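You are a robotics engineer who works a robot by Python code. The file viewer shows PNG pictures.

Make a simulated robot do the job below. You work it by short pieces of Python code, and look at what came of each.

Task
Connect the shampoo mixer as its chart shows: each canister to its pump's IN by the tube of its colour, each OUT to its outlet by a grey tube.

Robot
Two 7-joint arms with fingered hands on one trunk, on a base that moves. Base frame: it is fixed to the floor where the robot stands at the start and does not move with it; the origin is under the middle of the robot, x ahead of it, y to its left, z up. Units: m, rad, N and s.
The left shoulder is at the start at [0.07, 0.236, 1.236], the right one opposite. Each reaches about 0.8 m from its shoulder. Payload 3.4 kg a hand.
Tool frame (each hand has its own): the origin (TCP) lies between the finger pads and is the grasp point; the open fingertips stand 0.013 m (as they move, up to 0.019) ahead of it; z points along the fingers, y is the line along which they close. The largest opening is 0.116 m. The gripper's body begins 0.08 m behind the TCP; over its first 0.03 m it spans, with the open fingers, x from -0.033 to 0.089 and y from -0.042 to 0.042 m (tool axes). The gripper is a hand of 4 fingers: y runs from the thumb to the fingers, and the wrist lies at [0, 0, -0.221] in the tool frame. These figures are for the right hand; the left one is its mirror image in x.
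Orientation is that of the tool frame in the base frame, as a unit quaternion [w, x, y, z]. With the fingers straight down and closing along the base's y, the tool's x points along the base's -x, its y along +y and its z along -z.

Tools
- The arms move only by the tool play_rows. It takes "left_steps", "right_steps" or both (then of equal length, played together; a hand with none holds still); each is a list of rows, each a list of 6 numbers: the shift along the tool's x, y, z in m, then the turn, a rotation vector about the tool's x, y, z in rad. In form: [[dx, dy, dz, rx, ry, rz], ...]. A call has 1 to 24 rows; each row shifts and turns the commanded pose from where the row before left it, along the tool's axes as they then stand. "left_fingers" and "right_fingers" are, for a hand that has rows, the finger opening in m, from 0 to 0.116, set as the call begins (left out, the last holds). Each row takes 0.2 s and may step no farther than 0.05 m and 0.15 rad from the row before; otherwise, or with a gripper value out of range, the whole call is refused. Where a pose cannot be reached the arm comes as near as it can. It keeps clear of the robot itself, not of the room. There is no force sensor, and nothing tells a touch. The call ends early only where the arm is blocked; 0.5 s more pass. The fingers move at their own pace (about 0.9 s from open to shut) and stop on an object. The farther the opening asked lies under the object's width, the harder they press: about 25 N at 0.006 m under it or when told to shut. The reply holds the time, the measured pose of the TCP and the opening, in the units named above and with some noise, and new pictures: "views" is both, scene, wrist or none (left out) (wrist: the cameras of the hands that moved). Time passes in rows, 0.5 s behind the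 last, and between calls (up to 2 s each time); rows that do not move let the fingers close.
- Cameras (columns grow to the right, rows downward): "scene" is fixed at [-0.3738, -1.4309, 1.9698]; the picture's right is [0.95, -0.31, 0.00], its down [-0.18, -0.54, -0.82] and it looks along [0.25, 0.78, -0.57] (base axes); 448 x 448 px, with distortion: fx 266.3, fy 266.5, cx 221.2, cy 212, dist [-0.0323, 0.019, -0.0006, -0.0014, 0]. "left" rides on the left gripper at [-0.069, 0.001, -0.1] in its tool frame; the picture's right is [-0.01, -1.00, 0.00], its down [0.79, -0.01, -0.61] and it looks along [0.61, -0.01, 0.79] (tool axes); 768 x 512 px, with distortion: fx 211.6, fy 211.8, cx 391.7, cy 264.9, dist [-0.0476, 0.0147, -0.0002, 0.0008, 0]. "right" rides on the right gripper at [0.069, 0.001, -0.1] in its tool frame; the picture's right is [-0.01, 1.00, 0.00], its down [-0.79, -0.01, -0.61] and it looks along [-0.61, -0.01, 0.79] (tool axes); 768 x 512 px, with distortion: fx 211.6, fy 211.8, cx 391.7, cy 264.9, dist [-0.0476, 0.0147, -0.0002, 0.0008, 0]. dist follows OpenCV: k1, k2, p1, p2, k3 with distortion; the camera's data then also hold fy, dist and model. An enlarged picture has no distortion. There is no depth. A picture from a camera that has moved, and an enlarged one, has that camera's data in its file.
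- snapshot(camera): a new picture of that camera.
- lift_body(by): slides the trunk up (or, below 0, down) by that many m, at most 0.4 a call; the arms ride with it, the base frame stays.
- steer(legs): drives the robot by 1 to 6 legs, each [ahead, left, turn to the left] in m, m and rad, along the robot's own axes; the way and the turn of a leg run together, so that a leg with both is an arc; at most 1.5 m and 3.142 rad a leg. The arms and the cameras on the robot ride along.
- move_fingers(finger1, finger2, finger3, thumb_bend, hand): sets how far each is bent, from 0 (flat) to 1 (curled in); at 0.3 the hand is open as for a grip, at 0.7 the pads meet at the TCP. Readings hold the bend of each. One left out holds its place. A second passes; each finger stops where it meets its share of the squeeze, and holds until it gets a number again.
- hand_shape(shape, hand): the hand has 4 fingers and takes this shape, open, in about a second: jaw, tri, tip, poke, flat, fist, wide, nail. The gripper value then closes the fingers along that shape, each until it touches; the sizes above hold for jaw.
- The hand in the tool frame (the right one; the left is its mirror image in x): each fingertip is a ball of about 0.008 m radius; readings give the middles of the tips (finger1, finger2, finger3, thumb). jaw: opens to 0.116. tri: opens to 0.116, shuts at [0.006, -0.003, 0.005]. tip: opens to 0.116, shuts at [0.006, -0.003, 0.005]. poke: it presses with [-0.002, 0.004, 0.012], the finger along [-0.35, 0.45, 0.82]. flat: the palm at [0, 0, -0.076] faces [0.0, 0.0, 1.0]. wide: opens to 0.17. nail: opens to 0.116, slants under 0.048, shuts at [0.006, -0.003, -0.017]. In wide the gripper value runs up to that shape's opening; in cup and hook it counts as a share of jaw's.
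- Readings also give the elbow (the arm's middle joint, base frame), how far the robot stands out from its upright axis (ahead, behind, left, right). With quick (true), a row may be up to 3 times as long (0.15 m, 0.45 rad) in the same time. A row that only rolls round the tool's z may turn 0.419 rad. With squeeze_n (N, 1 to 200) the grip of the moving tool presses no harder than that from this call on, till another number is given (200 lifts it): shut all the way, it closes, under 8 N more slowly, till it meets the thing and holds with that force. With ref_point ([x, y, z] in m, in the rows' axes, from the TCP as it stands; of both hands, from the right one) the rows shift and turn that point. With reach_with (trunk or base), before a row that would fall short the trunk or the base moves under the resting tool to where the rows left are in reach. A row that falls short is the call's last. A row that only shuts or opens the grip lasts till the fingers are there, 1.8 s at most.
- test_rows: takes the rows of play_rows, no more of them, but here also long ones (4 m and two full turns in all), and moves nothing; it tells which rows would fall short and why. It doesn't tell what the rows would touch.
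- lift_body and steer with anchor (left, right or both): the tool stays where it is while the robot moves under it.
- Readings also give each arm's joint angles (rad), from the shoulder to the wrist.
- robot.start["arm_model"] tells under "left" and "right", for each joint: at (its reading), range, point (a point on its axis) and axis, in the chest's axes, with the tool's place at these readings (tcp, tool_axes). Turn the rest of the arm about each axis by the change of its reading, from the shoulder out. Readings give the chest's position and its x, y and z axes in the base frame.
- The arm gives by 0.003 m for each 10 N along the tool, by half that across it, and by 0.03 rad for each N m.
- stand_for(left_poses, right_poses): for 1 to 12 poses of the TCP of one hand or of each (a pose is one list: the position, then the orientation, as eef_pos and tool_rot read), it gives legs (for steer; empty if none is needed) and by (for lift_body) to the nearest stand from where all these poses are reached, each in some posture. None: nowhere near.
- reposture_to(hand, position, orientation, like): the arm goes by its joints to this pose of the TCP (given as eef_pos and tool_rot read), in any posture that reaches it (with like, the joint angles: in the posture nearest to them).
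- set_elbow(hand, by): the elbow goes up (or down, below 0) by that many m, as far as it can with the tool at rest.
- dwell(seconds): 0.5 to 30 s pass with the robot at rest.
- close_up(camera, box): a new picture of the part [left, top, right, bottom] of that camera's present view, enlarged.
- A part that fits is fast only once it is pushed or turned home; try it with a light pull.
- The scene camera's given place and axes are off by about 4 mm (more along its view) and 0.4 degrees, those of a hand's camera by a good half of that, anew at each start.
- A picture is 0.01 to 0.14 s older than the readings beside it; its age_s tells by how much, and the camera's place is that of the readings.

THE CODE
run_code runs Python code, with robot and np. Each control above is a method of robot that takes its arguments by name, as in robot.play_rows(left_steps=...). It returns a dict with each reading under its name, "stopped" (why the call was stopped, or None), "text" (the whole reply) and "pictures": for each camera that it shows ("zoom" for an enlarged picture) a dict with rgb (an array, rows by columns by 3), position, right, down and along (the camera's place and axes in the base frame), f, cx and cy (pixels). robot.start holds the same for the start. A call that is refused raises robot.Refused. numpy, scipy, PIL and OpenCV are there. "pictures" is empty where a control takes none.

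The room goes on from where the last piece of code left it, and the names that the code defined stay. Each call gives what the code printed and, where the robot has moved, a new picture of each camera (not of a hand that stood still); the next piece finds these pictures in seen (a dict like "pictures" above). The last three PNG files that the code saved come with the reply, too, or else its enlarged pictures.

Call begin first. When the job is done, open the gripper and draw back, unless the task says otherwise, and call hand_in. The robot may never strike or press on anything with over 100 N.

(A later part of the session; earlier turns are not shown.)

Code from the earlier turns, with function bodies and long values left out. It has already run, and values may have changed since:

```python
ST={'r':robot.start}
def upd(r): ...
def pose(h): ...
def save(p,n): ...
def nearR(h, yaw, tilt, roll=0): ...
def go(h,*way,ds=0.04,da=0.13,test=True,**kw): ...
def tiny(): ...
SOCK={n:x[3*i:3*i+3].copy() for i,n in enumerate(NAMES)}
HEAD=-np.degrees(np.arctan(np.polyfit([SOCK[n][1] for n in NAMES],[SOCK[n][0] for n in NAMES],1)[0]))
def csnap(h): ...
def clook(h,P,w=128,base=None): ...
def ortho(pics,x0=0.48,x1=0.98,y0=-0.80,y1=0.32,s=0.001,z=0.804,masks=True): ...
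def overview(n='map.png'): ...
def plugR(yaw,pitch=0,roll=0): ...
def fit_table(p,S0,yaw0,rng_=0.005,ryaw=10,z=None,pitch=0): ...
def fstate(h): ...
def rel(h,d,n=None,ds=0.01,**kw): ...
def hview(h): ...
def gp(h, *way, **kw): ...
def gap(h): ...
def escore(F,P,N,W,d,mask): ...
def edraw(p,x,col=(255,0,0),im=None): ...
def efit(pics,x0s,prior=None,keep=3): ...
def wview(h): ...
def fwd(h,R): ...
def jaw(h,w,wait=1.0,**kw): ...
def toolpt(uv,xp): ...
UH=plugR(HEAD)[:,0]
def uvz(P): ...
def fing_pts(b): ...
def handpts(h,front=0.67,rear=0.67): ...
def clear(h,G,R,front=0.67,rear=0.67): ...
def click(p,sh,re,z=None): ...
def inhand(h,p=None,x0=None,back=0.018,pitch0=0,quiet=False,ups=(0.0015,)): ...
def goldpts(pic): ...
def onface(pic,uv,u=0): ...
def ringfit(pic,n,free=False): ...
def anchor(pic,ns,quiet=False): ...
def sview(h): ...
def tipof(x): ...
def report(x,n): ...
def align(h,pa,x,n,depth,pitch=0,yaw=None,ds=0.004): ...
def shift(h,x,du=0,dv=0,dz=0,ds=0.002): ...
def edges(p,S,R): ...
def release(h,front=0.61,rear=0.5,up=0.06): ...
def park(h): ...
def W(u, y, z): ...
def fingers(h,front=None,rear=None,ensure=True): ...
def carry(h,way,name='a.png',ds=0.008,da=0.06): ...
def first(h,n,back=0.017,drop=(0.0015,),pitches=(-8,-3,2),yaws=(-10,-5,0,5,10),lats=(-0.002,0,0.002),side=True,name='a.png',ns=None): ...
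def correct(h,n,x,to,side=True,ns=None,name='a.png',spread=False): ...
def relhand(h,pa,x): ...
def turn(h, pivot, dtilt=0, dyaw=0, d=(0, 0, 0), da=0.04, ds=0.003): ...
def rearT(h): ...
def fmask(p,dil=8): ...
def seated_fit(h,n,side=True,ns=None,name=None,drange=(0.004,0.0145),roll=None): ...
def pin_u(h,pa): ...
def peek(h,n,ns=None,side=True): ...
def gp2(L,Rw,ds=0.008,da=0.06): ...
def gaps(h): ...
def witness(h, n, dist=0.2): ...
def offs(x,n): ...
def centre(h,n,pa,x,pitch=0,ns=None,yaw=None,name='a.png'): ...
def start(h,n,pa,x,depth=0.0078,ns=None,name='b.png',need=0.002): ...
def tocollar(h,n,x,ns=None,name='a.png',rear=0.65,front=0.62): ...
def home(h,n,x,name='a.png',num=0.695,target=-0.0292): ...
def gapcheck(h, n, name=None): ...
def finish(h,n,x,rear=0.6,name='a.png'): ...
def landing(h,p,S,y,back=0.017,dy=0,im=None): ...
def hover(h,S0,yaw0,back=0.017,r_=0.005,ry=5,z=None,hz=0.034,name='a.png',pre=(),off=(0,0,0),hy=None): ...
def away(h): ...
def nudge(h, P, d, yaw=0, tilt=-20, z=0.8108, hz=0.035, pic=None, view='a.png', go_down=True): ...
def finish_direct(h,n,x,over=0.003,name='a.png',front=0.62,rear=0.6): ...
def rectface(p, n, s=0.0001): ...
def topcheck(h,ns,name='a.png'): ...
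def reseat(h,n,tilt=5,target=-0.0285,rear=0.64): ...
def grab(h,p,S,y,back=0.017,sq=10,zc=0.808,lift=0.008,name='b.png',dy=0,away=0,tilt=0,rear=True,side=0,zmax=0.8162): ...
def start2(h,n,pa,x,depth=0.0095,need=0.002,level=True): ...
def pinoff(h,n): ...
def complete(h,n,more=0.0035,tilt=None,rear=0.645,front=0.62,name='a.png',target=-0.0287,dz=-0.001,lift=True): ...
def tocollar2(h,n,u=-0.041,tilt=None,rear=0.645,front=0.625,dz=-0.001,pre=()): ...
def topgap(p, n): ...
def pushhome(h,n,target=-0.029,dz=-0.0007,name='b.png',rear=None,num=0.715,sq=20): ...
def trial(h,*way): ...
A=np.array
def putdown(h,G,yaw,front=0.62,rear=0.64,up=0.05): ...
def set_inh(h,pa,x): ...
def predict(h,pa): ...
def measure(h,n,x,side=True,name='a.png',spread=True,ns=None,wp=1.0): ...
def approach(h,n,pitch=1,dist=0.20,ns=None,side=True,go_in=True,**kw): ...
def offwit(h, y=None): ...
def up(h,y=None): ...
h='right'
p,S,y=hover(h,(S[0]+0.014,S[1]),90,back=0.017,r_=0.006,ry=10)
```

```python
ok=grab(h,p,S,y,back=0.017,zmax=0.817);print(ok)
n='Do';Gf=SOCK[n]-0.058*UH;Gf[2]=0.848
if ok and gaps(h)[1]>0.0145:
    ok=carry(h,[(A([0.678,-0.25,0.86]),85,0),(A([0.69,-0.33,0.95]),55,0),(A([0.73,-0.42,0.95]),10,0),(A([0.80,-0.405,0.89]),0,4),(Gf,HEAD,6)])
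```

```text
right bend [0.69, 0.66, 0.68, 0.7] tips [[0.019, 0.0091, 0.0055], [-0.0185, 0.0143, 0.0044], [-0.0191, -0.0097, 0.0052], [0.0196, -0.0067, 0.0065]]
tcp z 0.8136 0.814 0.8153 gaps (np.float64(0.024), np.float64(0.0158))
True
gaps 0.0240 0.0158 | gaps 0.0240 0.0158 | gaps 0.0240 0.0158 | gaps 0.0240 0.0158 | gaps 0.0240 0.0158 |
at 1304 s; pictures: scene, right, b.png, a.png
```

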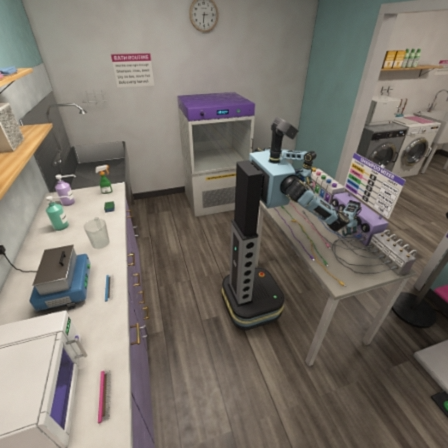

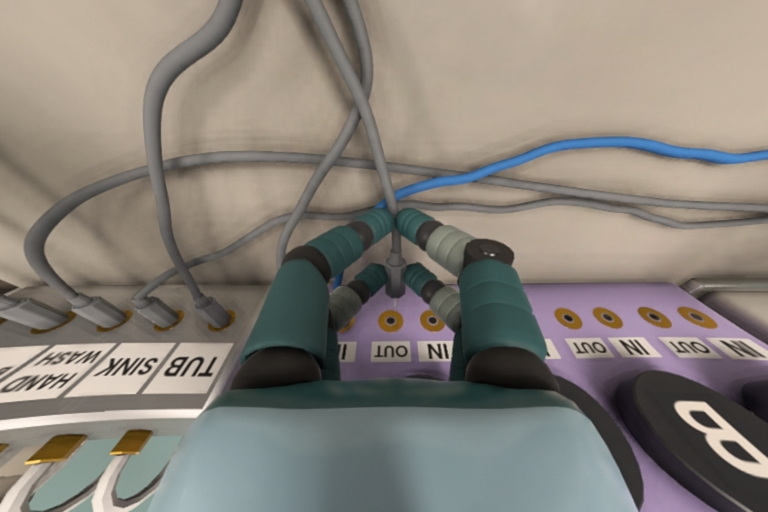

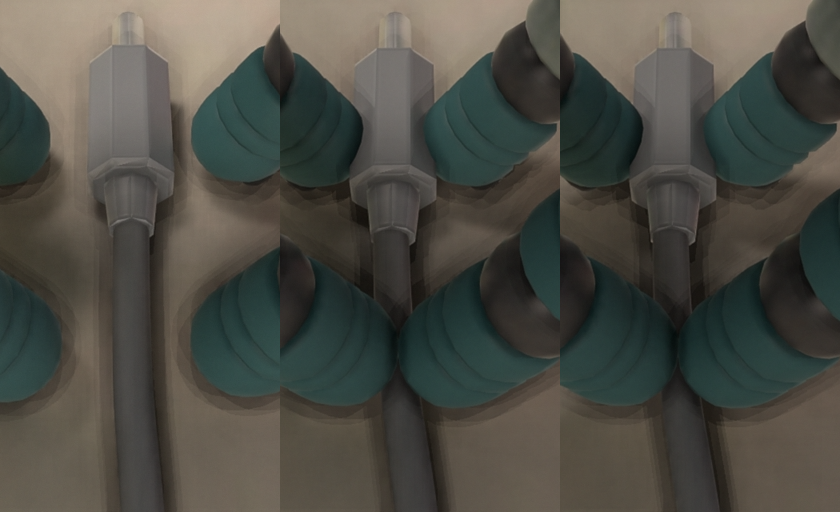

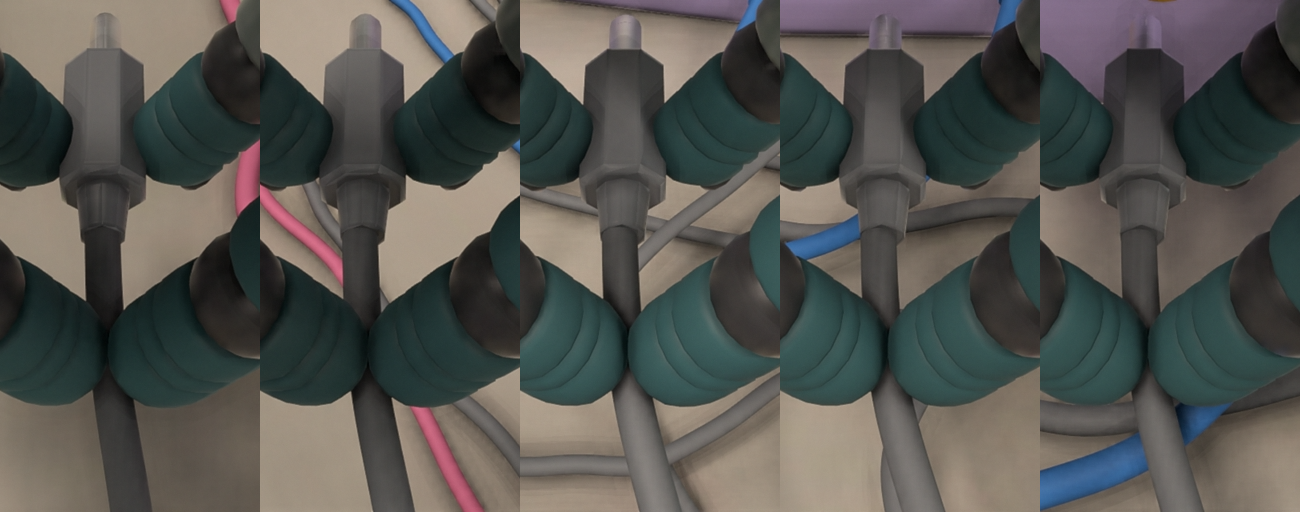

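```python
x,pa=approach(h,'Do',pitch=7,dist=0.20,ns=['Di','Co'])
```

```text
tip depth -27.7 left 3.0 up 4.3 mm; yaw err -0.4 pitch 7.1 roll -2
rel. hand: yaw -0.9 pitch 1.0 | pinch back 14.9 side -3.2 above axis 0.9 mm, score 0.349
clear ('pump', np.float64(0.0111))
   pred -7.1 -0.5 0.6 | tip depth -6.2 left -0.4 up 0.7 mm; yaw err -0.1 pitch 6.9 roll -2
   pred -3.5 0.2 0.2 | tip depth -2.1 left 0.3 up 0.1 mm; yaw err -0.1 pitch 7.2 roll -1
(np.float64(0.024), np.float64(0.0158))
extra tilt 4.0 ('pump', np.float64(0.0021)) raise 2.0
pinch u -23.8 left -3.1 up -2.2 gap 24.0
depth by travel 6.5 (np.float64(0.024), np.float64(0.0158))
at 1319 s; pictures: scene, right, left, a.png, b.png
```

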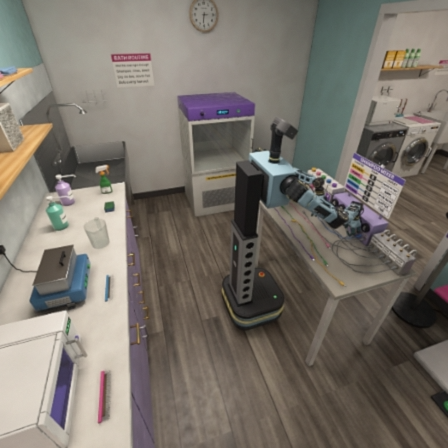

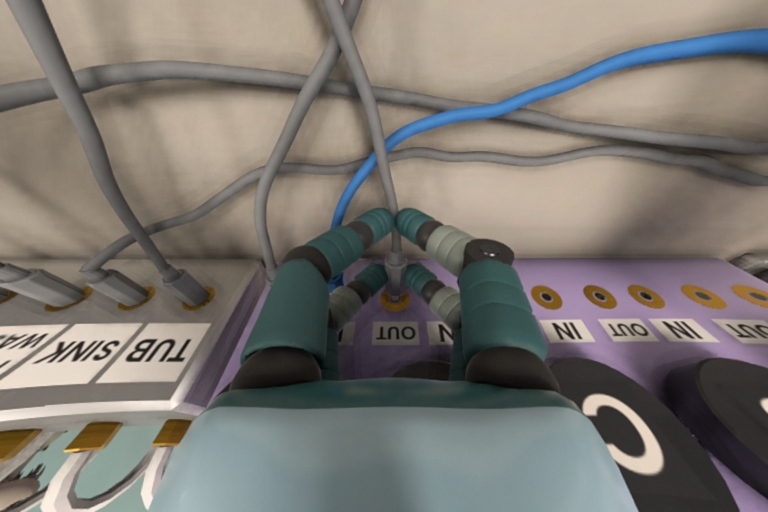

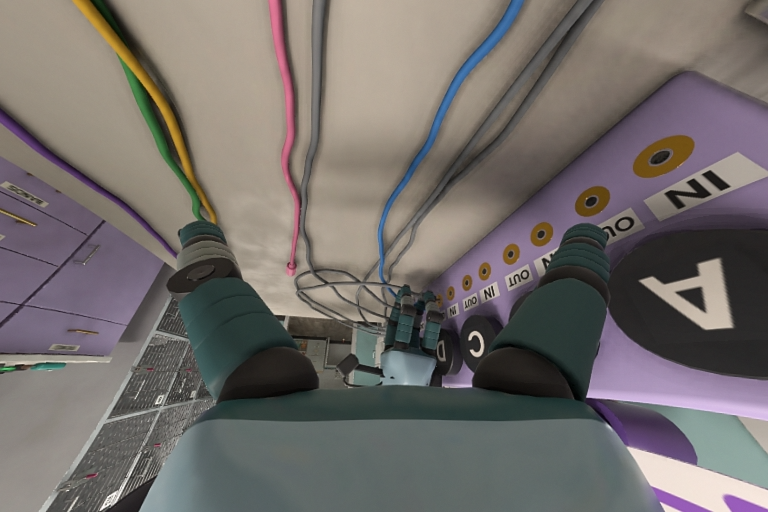

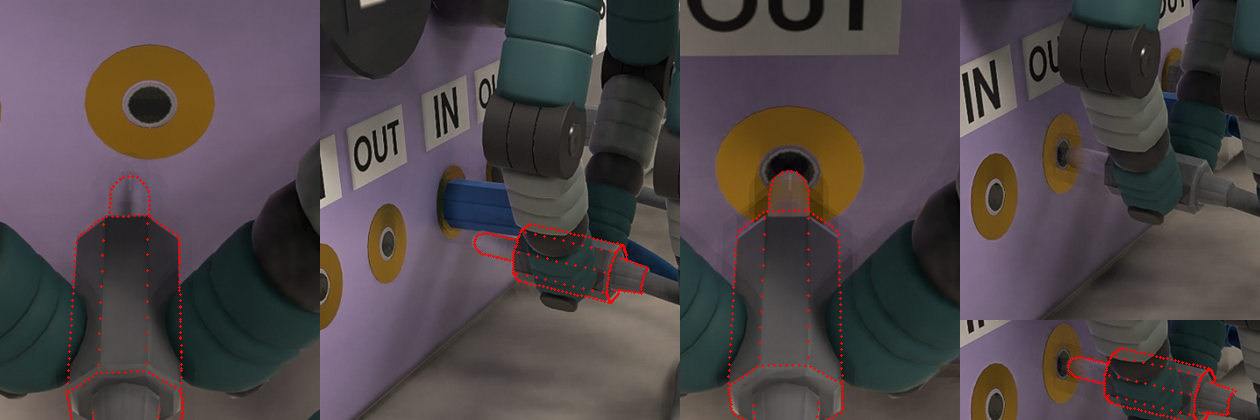

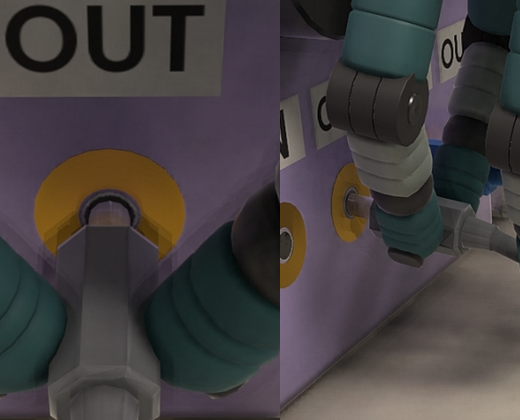

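```python
shift(h,x,0.001,0.0003,0.0018);i0=peek(h,'Do');save(i0,'b.png')
im=complete(h,'Do',more=0.003,front=0.63,rear=0.65)
```

```text
pinch u -20.8 left -3.1 up -0.5 gap 24.0
pinch u -20.8 left -3.4 up -0.3 gap 24.0
pinch u -41.4 left 1.0 up -0.7 gap 35.8
at 1332 s; pictures: scene, right, b.png, a.png
```

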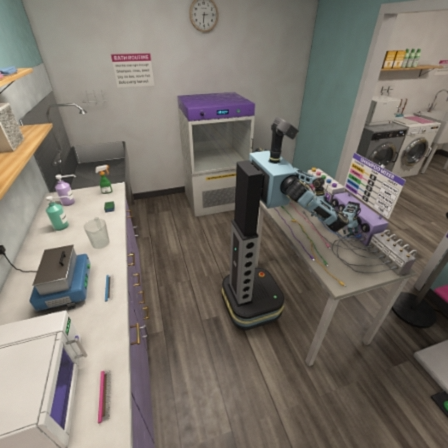

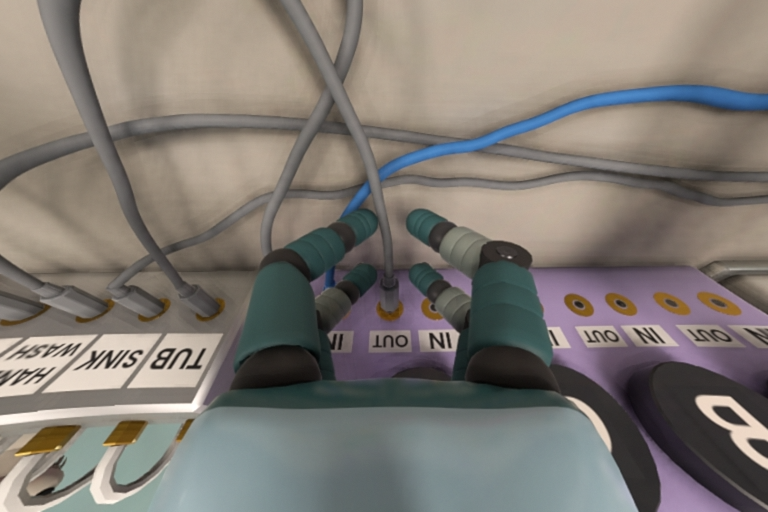

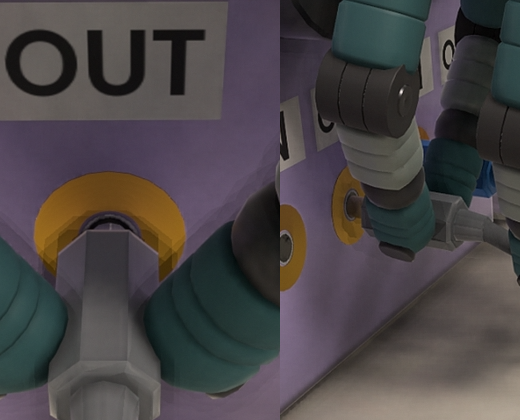

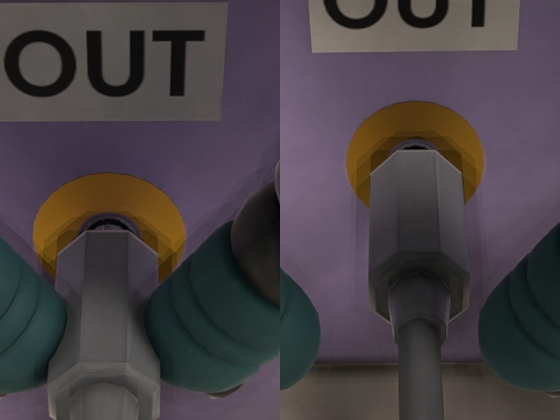

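```python
im=pushhome(h,'Do')
offwit('left',0.02);up('right',-0.46);fingers('right',0,0)
ps=overview()
```

```text
right bend [0.65, 0.69, 0.69, 0.65] tips [[0.0192, 0.0145, 0.0054], [-0.0196, 0.0089, 0.0049], [-0.0192, -0.0101, 0.0047], [0.0192, -0.0165, 0.0046]]
[(-41.3, 19.0), (-38.8, 19.0), (-36.6, 18.0), (-33.9, 18.0), (-30.1, 18.3), (-29.8, 18.3), (-28.8, 19.9)]
pinch u -28.8 left -0.5 up -1.0 gap 19.9
pinch u -29.6 left -0.3 up -0.6 gap 19.9
at 1361 s; pictures: scene, right, left, b.png, map.png
```

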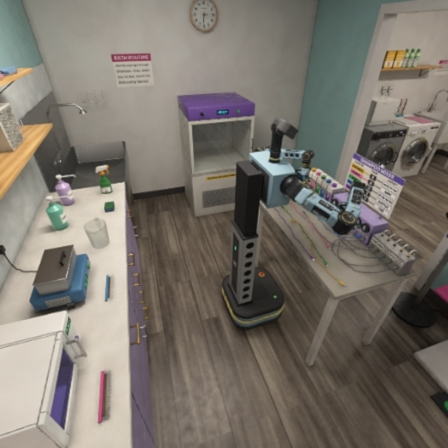

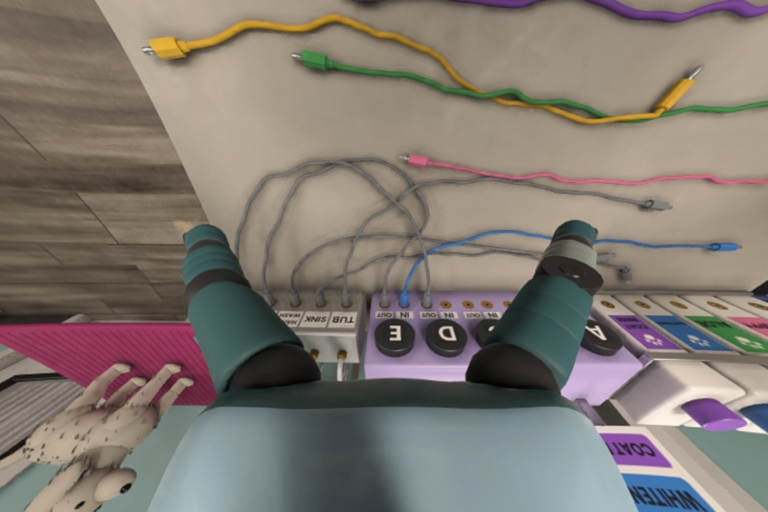

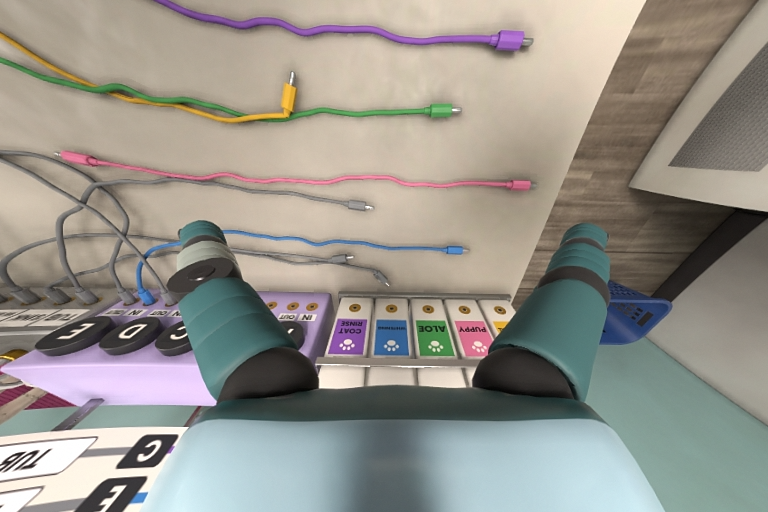

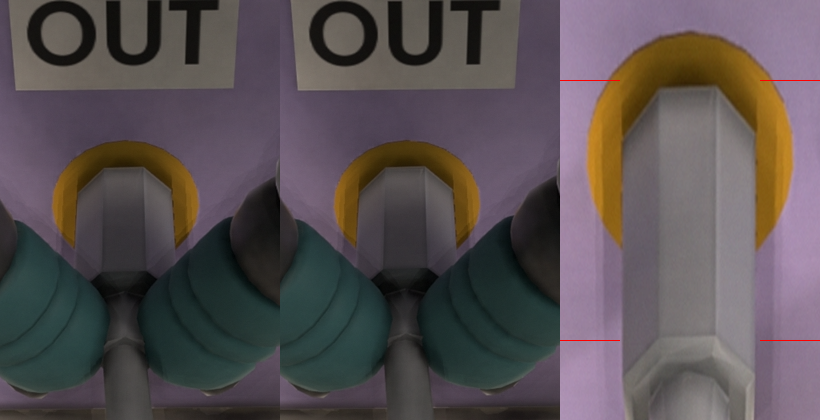

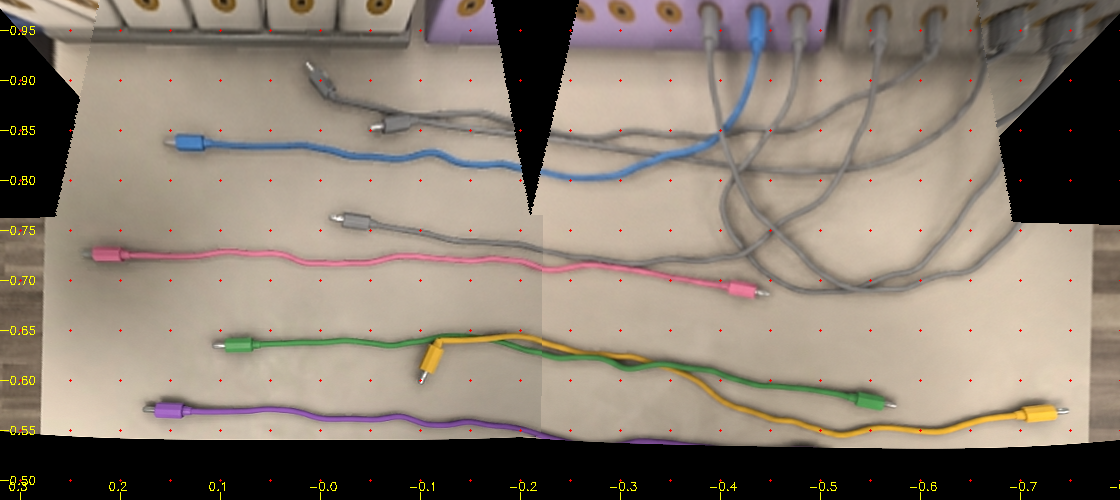

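```python
r=upd(robot.steer(legs=[[0.005,0.14,0]]));print(r['robot x, y, heading'])
go('left',(A([0.68,0.30,1.03]),nearR('left',0,-5)))
h='right'
gp(h,(A([0.75,-0.15,0.96]),45,0))
fingers(h,0.625,0.645)
p,S,y=hover(h,(0.762,-0.023),84,back=0.017,pre=[(A([0.76,-0.05,0.90]),84,0)],r_=0.007,ry=8)
```

```text
[0.3069, -0.0462, -0.001]
plug [ 0.7596 -0.0207  0.808 ] 80.9 score 0.44 shift [-0.0024  0.0023  0.    ]
at 1383 s; pictures: scene, right, left, a.png
```

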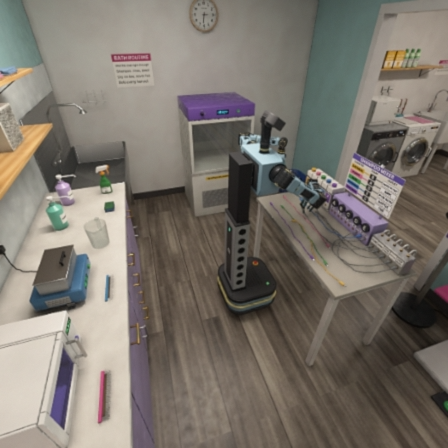

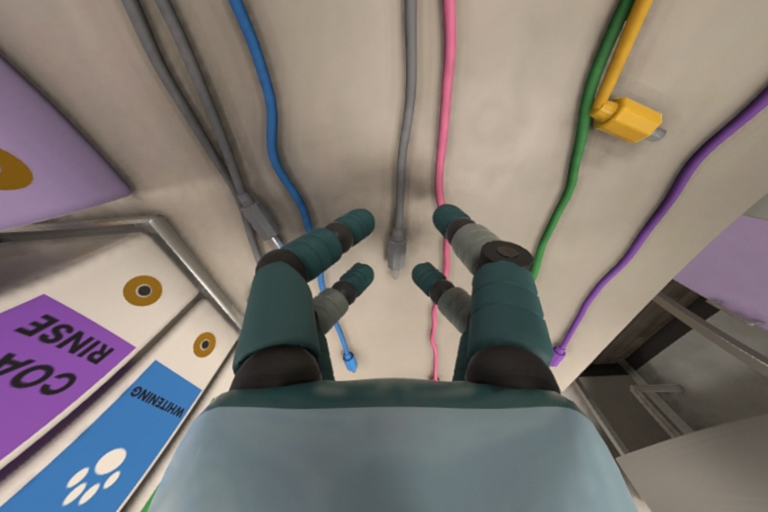

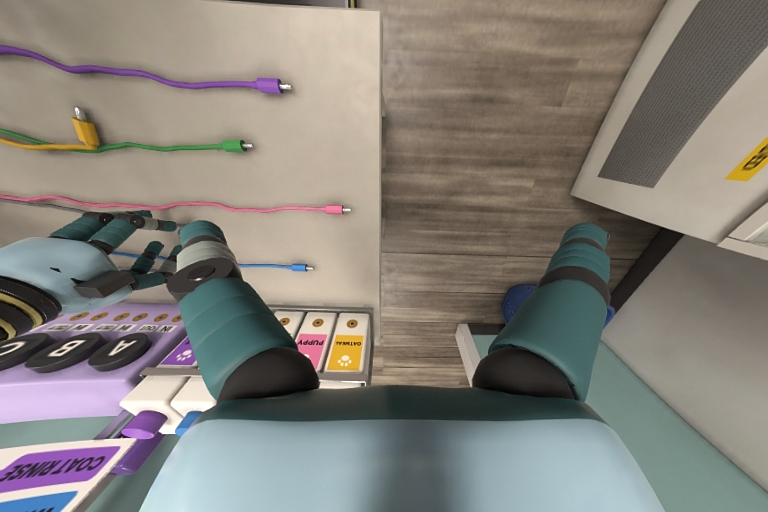

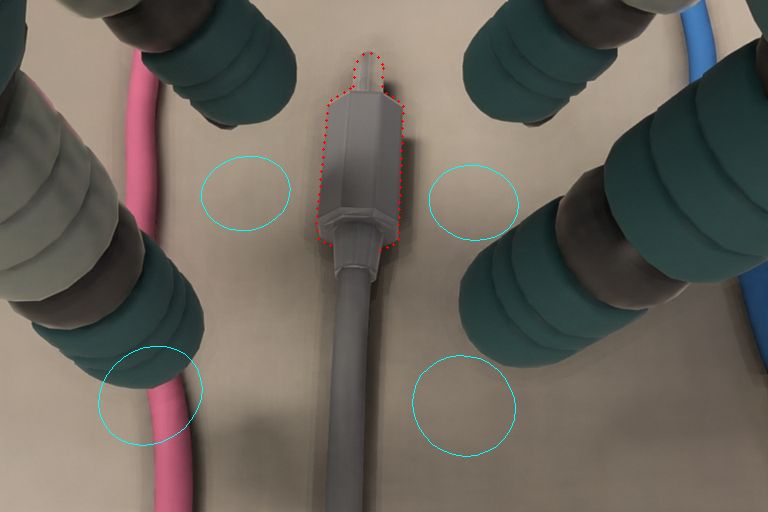

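```python
for k in range(4):
    fingers(h,0.625,0.647);fstate(h)
    if gaps(h)[1]<0.036: break
assert gaps(h)[1]<0.036
p=clook(h,S-0.028*plugR(y)[:,0],170);S,y,s=fit_table(p,S,y,0.003,3)
ok=grab(h,p,S,y,back=0.0175,zmax=0.817);print(ok)
n='Co';Gf=SOCK[n]-0.058*UH;Gf[2]=0.848
if ok and gaps(h)[1]>0.0145:
    ok=carry(h,[(A([0.757,-0.05,0.86]),80,0),(A([0.74,-0.14,0.97]),55,0),(A([0.75,-0.27,0.98]),15,0),(A([0.80,-0.318,0.90]),0,4),(Gf,HEAD,6)])
```

```text
right bend [0.54, 0.62, 0.62, 0.64] tips [[0.019, 0.029, 0.0112], [-0.019, 0.0208, 0.0044], [-0.0189, -0.0204, 0.0053], [0.0184, -0.0183, 0.0055]]
right bend [0.54, 0.62, 0.62, 0.64] tips [[0.019, 0.029, 0.0112], [-0.019, 0.0208, 0.0044], [-0.0189, -0.0204, 0.0053], [0.0184, -0.0183, 0.0055]]
right bend [0.54, 0.62, 0.62, 0.64] tips [[0.019, 0.029, 0.0112], [-0.019, 0.0208, 0.0044], [-0.0189, -0.0204, 0.0053], [0.0184, -0.0183, 0.0055]]
right bend [0.54, 0.62, 0.62, 0.64] tips [[0.019, 0.029, 0.0112], [-0.019, 0.0208, 0.0044], [-0.0189, -0.0204, 0.0053], [0.0184, -0.0183, 0.0055]]
Traceback (most recent call last):
  File "code146", line 4, in <module>
    assert gaps(h)[1]<0.036
           ^^^^^^^^^^^^^^^^
AssertionError
at 1406 s; pictures: scene
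```

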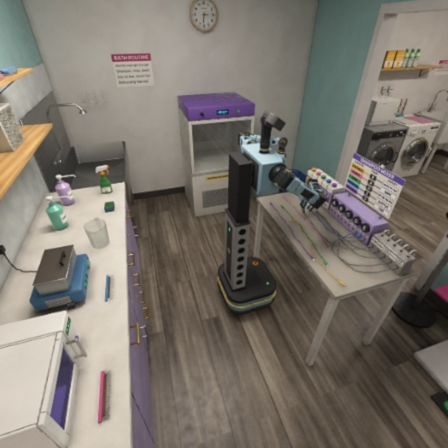

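```python
jaw(h,0.05);fstate(h)
jaw(h,0.026);fstate(h)
fingers(h,0.625,0.647);fstate(h);tiny()
```

```text
right bend [0.53, 0.53, 0.53, 0.53] tips [[0.0183, 0.0331, 0.0053], [-0.0193, 0.0319, 0.0057], [-0.0194, -0.0328, 0.005], [0.0188, -0.0325, 0.0047]]
right bend [0.61, 0.61, 0.61, 0.6] tips [[0.0193, 0.0206, 0.0048], [-0.0191, 0.0215, 0.0048], [-0.0185, -0.0211, 0.0053], [0.0187, -0.0209, 0.0035]]
right bend [0.64, 0.62, 0.62, 0.63] tips [[0.0187, 0.0166, 0.0056], [-0.0188, 0.0201, 0.0049], [-0.0192, -0.0196, 0.0047], [0.0191, -0.0178, 0.0042]]
at 1411 s; pictures: scene, right, t.png
```

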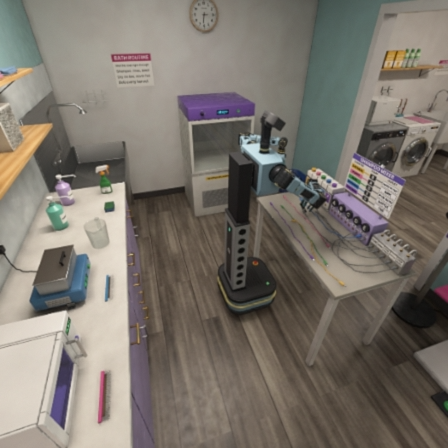

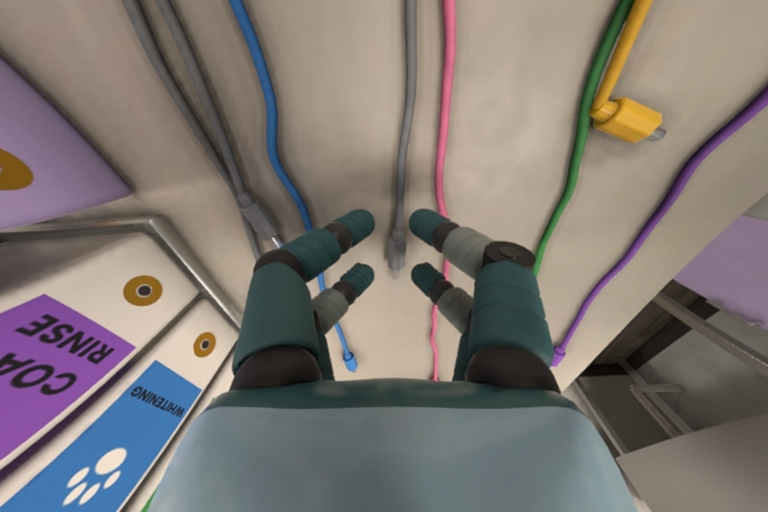

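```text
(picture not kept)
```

```python
def preshape(h,front=0.625,rear=0.647):
    b=ST['r'][h+'_bend']
    if min(b)<0.5: jaw(h,0.028)
    fingers(h,front,rear,ensure=False);b=ST['r'][h+'_bend']
    if max(abs(b[1]-front),abs(b[2]-front),abs(b[0]-rear),abs(b[3]-rear))>0.024:
        jaw(h,0.05);jaw(h,0.026);fingers(h,front,rear,ensure=False)
    print('pre',ST['r'][h+'_bend'],gaps(h))
p=clook(h,S-0.028*plugR(y)[:,0],170);S,y,s=fit_table(p,S,y,0.003,3)
ok=grab(h,p,S,y,back=0.0175,zmax=0.817);print(ok)
n='Co';Gf=SOCK[n]-0.058*UH;Gf[2]=0.848
if ok and gaps(h)[1]>0.0145:
    ok=carry(h,[(A([0.757,-0.05,0.86]),80,0),(A([0.74,-0.14,0.97]),55,0),(A([0.75,-0.27,0.98]),15,0),(A([0.80,-0.318,0.90]),0,4),(Gf,HEAD,6)])
```

```text
right bend [0.7, 0.67, 0.67, 0.7] tips [[0.0194, 0.0083, 0.0058], [-0.0191, 0.0123, 0.0054], [-0.0192, -0.0134, 0.0058], [0.0187, -0.0078, 0.0057]]
tcp z 0.8145 0.815 0.8147 gaps (np.float64(0.0257), np.float64(0.0161))
True
gaps 0.0257 0.0161 | gaps 0.0257 0.0161 | gaps 0.0257 0.0161 | gaps 0.0257 0.0161 | gaps 0.0257 0.0161 |
at 1434 s; pictures: scene, right, b.png, a.png
```

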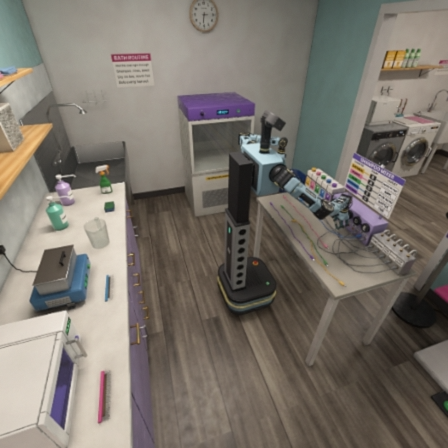

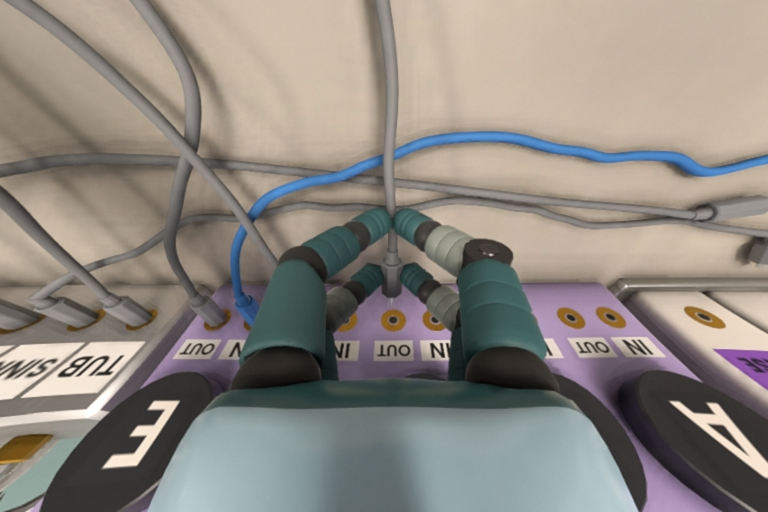

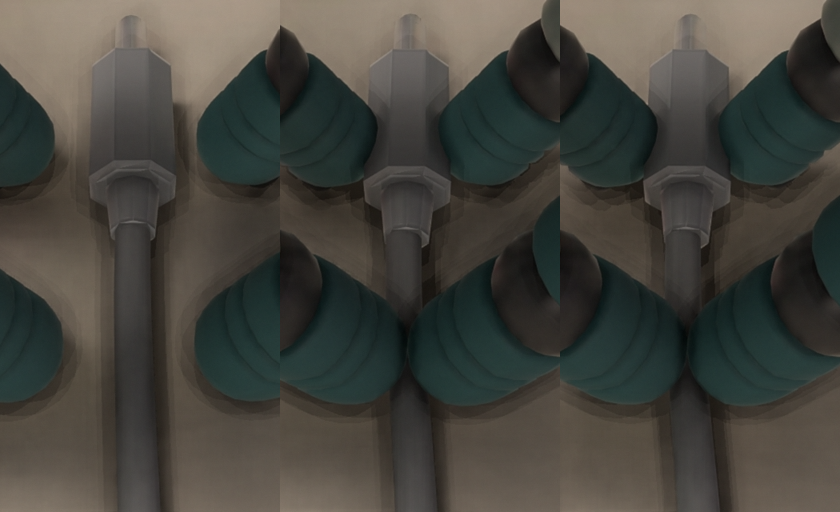

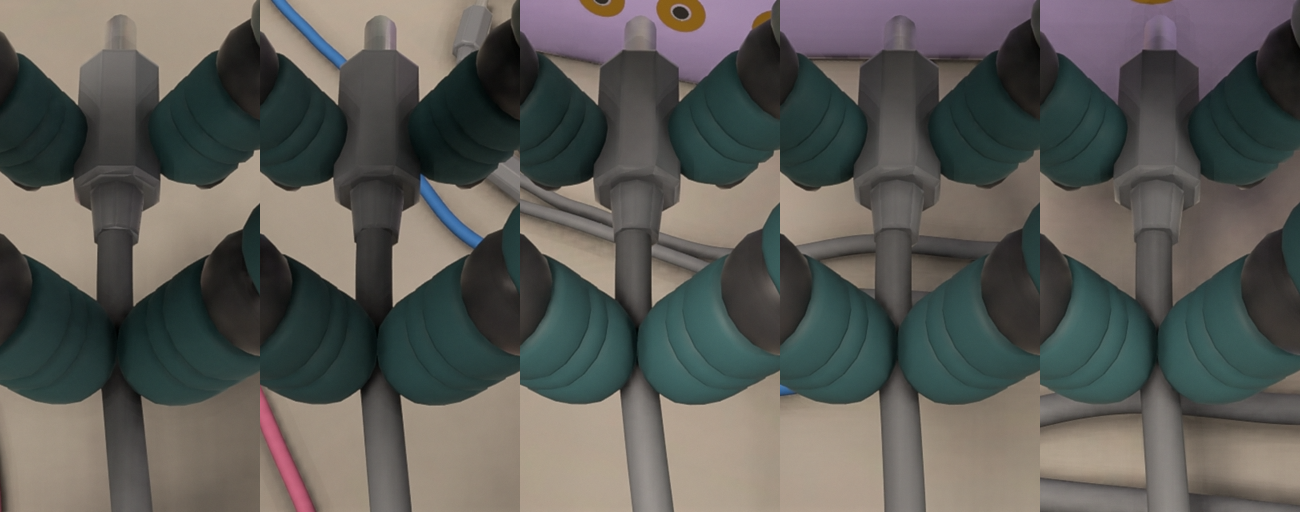

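```python
x,pa=approach(h,'Co',pitch=7,dist=0.20,ns=['Ci','Bo'])
def level(h,n,z=-0.0005,du=0.001):
    g,pa=pinoff(h,n);dz=float(np.clip(z-g[2],0,0.0025))
    shift(h,np.zeros(6),du,0,dz);return peek(h,n)
```

```text
tip depth -29.1 left -3.0 up 5.0 mm; yaw err -1.5 pitch 7.1 roll -3
rel. hand: yaw -1.6 pitch 0.8 | pinch back 14.4 side -0.8 above axis 0.8 mm, score 0.329
clear ('pump', np.float64(0.0105))
   pred -7.2 1.9 -0.1 | tip depth -6.5 left 2.0 up -0.1 mm; yaw err 0.0 pitch 7.0 roll -2
   pred -2.1 -0.3 -0.2 | tip depth -1.5 left -0.4 up 0.7 mm; yaw err -0.1 pitch 6.9 roll -1
(np.float64(0.0257), np.float64(0.0161))
extra tilt 6.0 ('pump', np.float64(0.002)) raise 1.9
pinch u -21.9 left -0.1 up -0.9 gap 25.7
depth by travel 7.1 (np.float64(0.0257), np.float64(0.0161))
at 1450 s; pictures: scene, right, left, a.png, b.png
```

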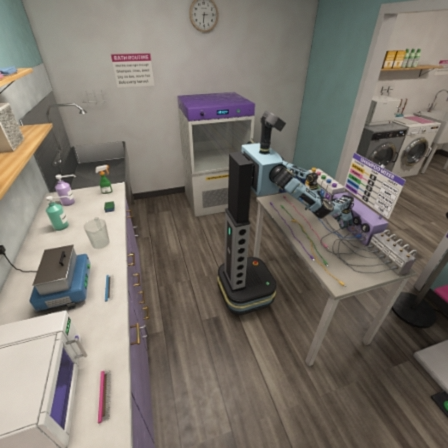

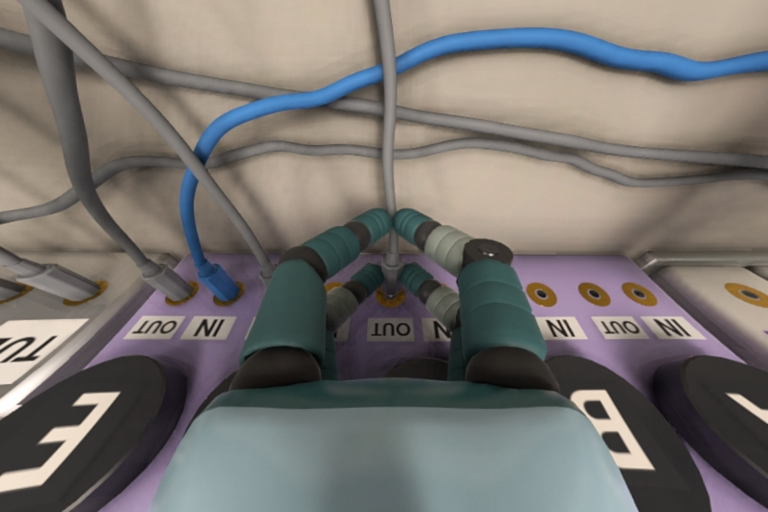

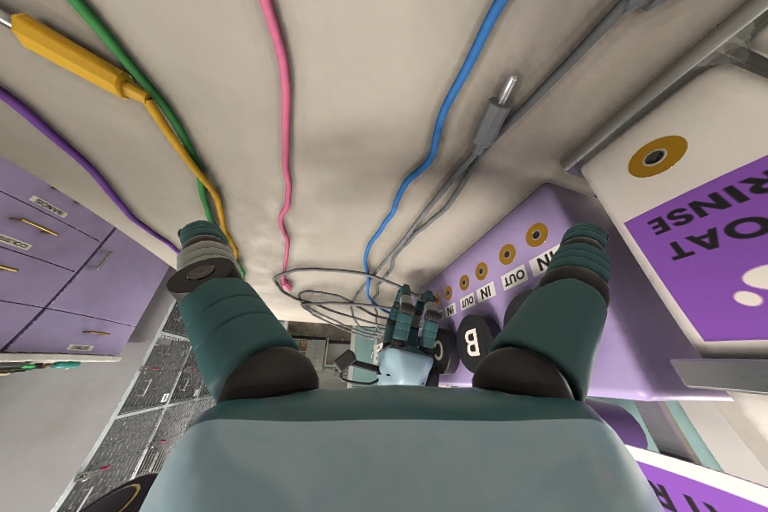

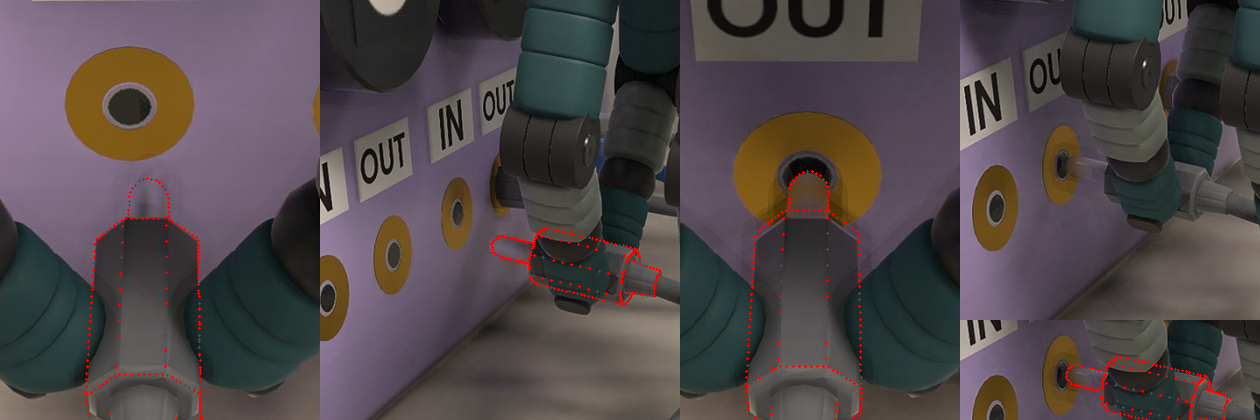

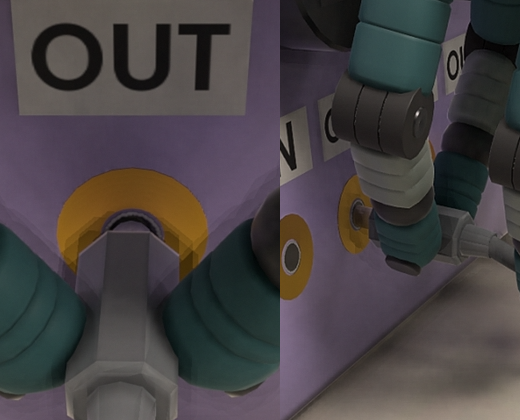

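```python
save(level(h,'Co',z=0.0),'b.png')
im=complete(h,'Co',more=0.002,front=0.625,rear=0.65)
```

```text
pinch u -20.4 left -0.3 up -0.8 gap 25.7
pinch u -19.7 left -0.4 up -1.2 gap 25.7
pinch u -41.7 left 0.2 up -0.7 gap 39.0
at 1459 s; pictures: scene, right, b.png, a.png
```

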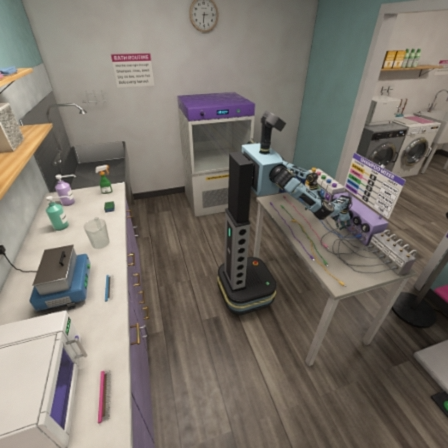

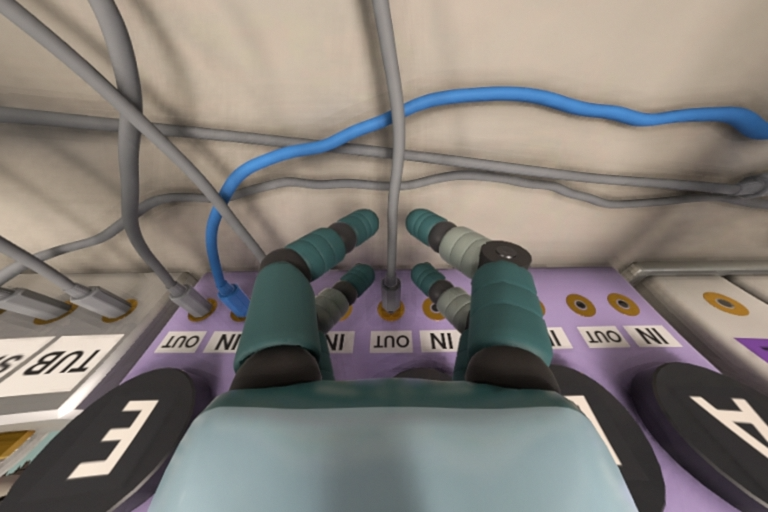

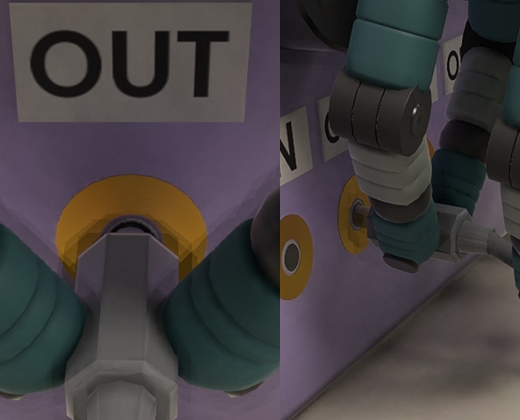

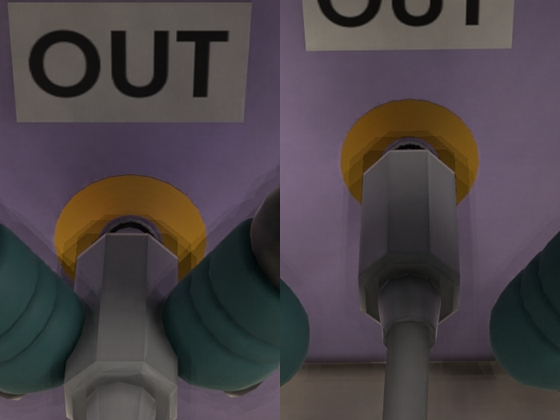

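```python
im=pushhome(h,'Co')
offwit('left',0.27)
gp(h,(A([0.79,-0.31,0.95]),0,5),(A([0.78,-0.16,0.96]),45,0),(A([0.81,-0.12,0.90]),85,0),ds=0.03);upd(robot.dwell(seconds=0.5))
p=csnap(h);save(ortho([p],x0=0.70,x1=0.96,y0=-0.36,y1=0.06,s=0.0005,masks=False),'map.png')
```

```text
right bend [0.65, 0.7, 0.68, 0.65] tips [[0.0191, 0.0146, 0.004], [-0.0187, 0.0091, 0.0043], [-0.0188, -0.0105, 0.0049], [0.0192, -0.015, 0.0048]]
[(-41.6, 19.6), (-39.6, 19.0), (-37.5, 18.0), (-34.9, 18.0), (-31.1, 18.2), (-28.3, 18.2)]
pinch u -28.3 left 0.2 up -0.5 gap 18.2
pinch u -29.7 left 0.5 up -0.2 gap 18.9
at 1484 s; pictures: scene, right, left, b.png, map.png
```

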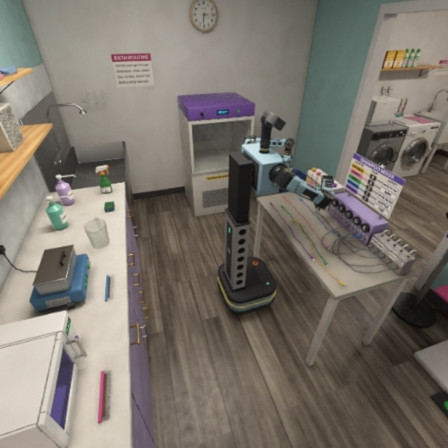

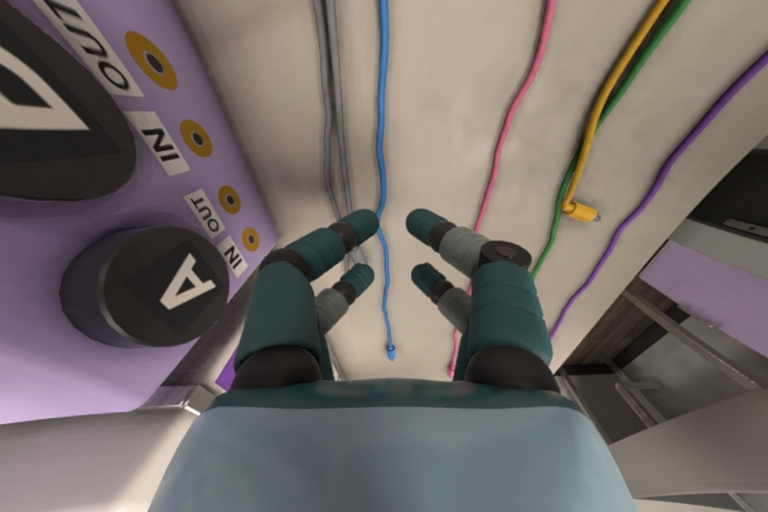

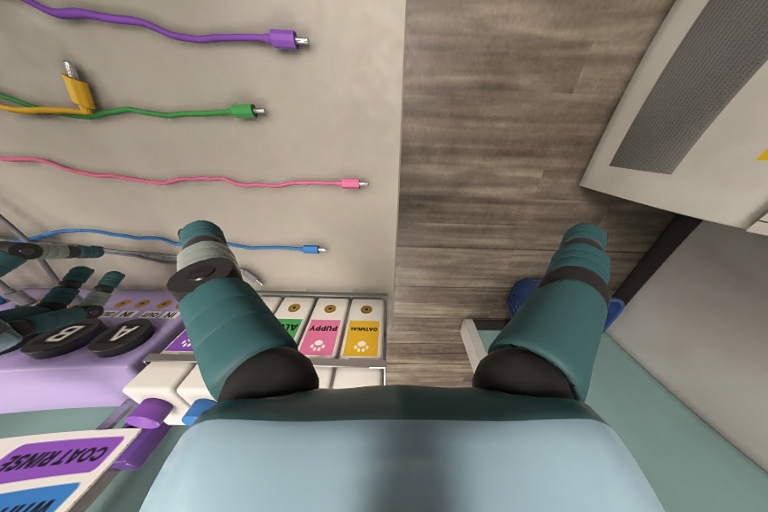

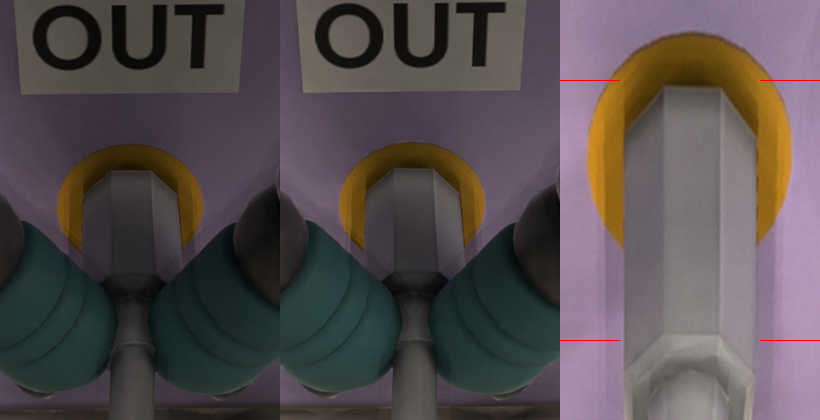

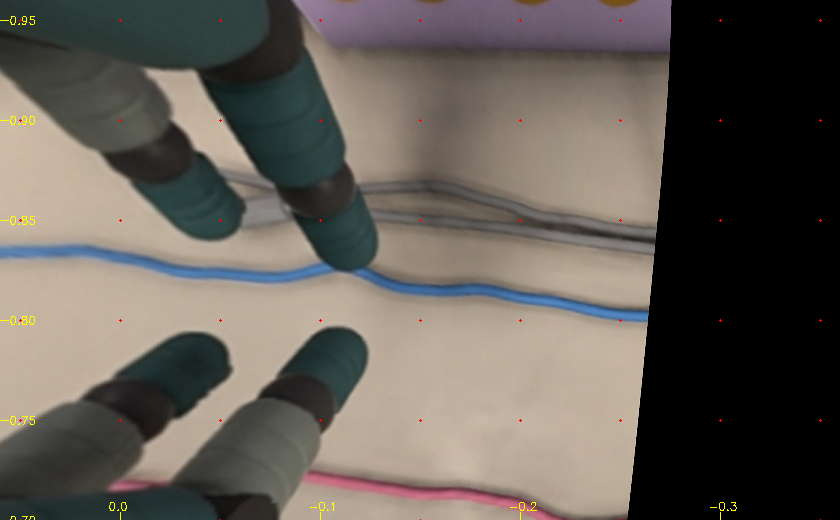

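```python
gp('right',(A([0.76,-0.24,0.96]),70,0),ds=0.03)
h='left'
gp(h,(A([0.78,0.16,0.96]),50,0))
preshape(h,0.62,0.64)
p,S,y=hover(h,(0.838,0.146),90,back=0.017,pre=[(A([0.83,0.13,0.90]),90,0)],r_=0.008,ry=8,name=None)
ok=grab(h,p,S,y,back=0.017,zmax=0.818,name='b.png');print(ok)
if ok:
    carry(h,[(A([0.83,0.125,0.86]),90,0),(A([0.76,0.10,0.93]),95,0),(A([0.75,0.105,0.87]),95,0)],name=None)
    putdown(h,(0.768,0.112),92)
    gp('left',(A([0.74,0.18,0.97]),50,0),(A([0.70,0.27,1.03]),0,-5))
h='right'
gp(h,(A([0.845,-0.12,0.90]),90,0),ds=0.03);upd(robot.dwell(seconds=0.5))
p=csnap(h);save(ortho([p],x0=0.70,x1=0.96,y0=-0.36,y1=0.06,s=0.0005,masks=False),'map.png')
```

```text
pre [0.64, 0.62, 0.62, 0.64] (np.float64(0.0398), np.float64(0.0342))
plug [0.8371 0.1407 0.808 ] 88.4 score 0.69 shift [-0.0009 -0.0053  0.    ]
left bend [0.69, 0.67, 0.67, 0.7] tips [[-0.019, 0.0073, 0.006], [0.0195, 0.0138, 0.0055], [0.0187, -0.012, 0.006], [-0.0193, -0.0047, 0.0047]]
tcp z 0.814 0.8161 0.8158 gaps (np.float64(0.0258), np.float64(0.012))
True
gaps 0.0258 0.0120 | gaps 0.0258 0.0120 | gaps 0.0258 0.0120 |
at 1527 s; pictures: scene, right, left, b.png, map.png
```

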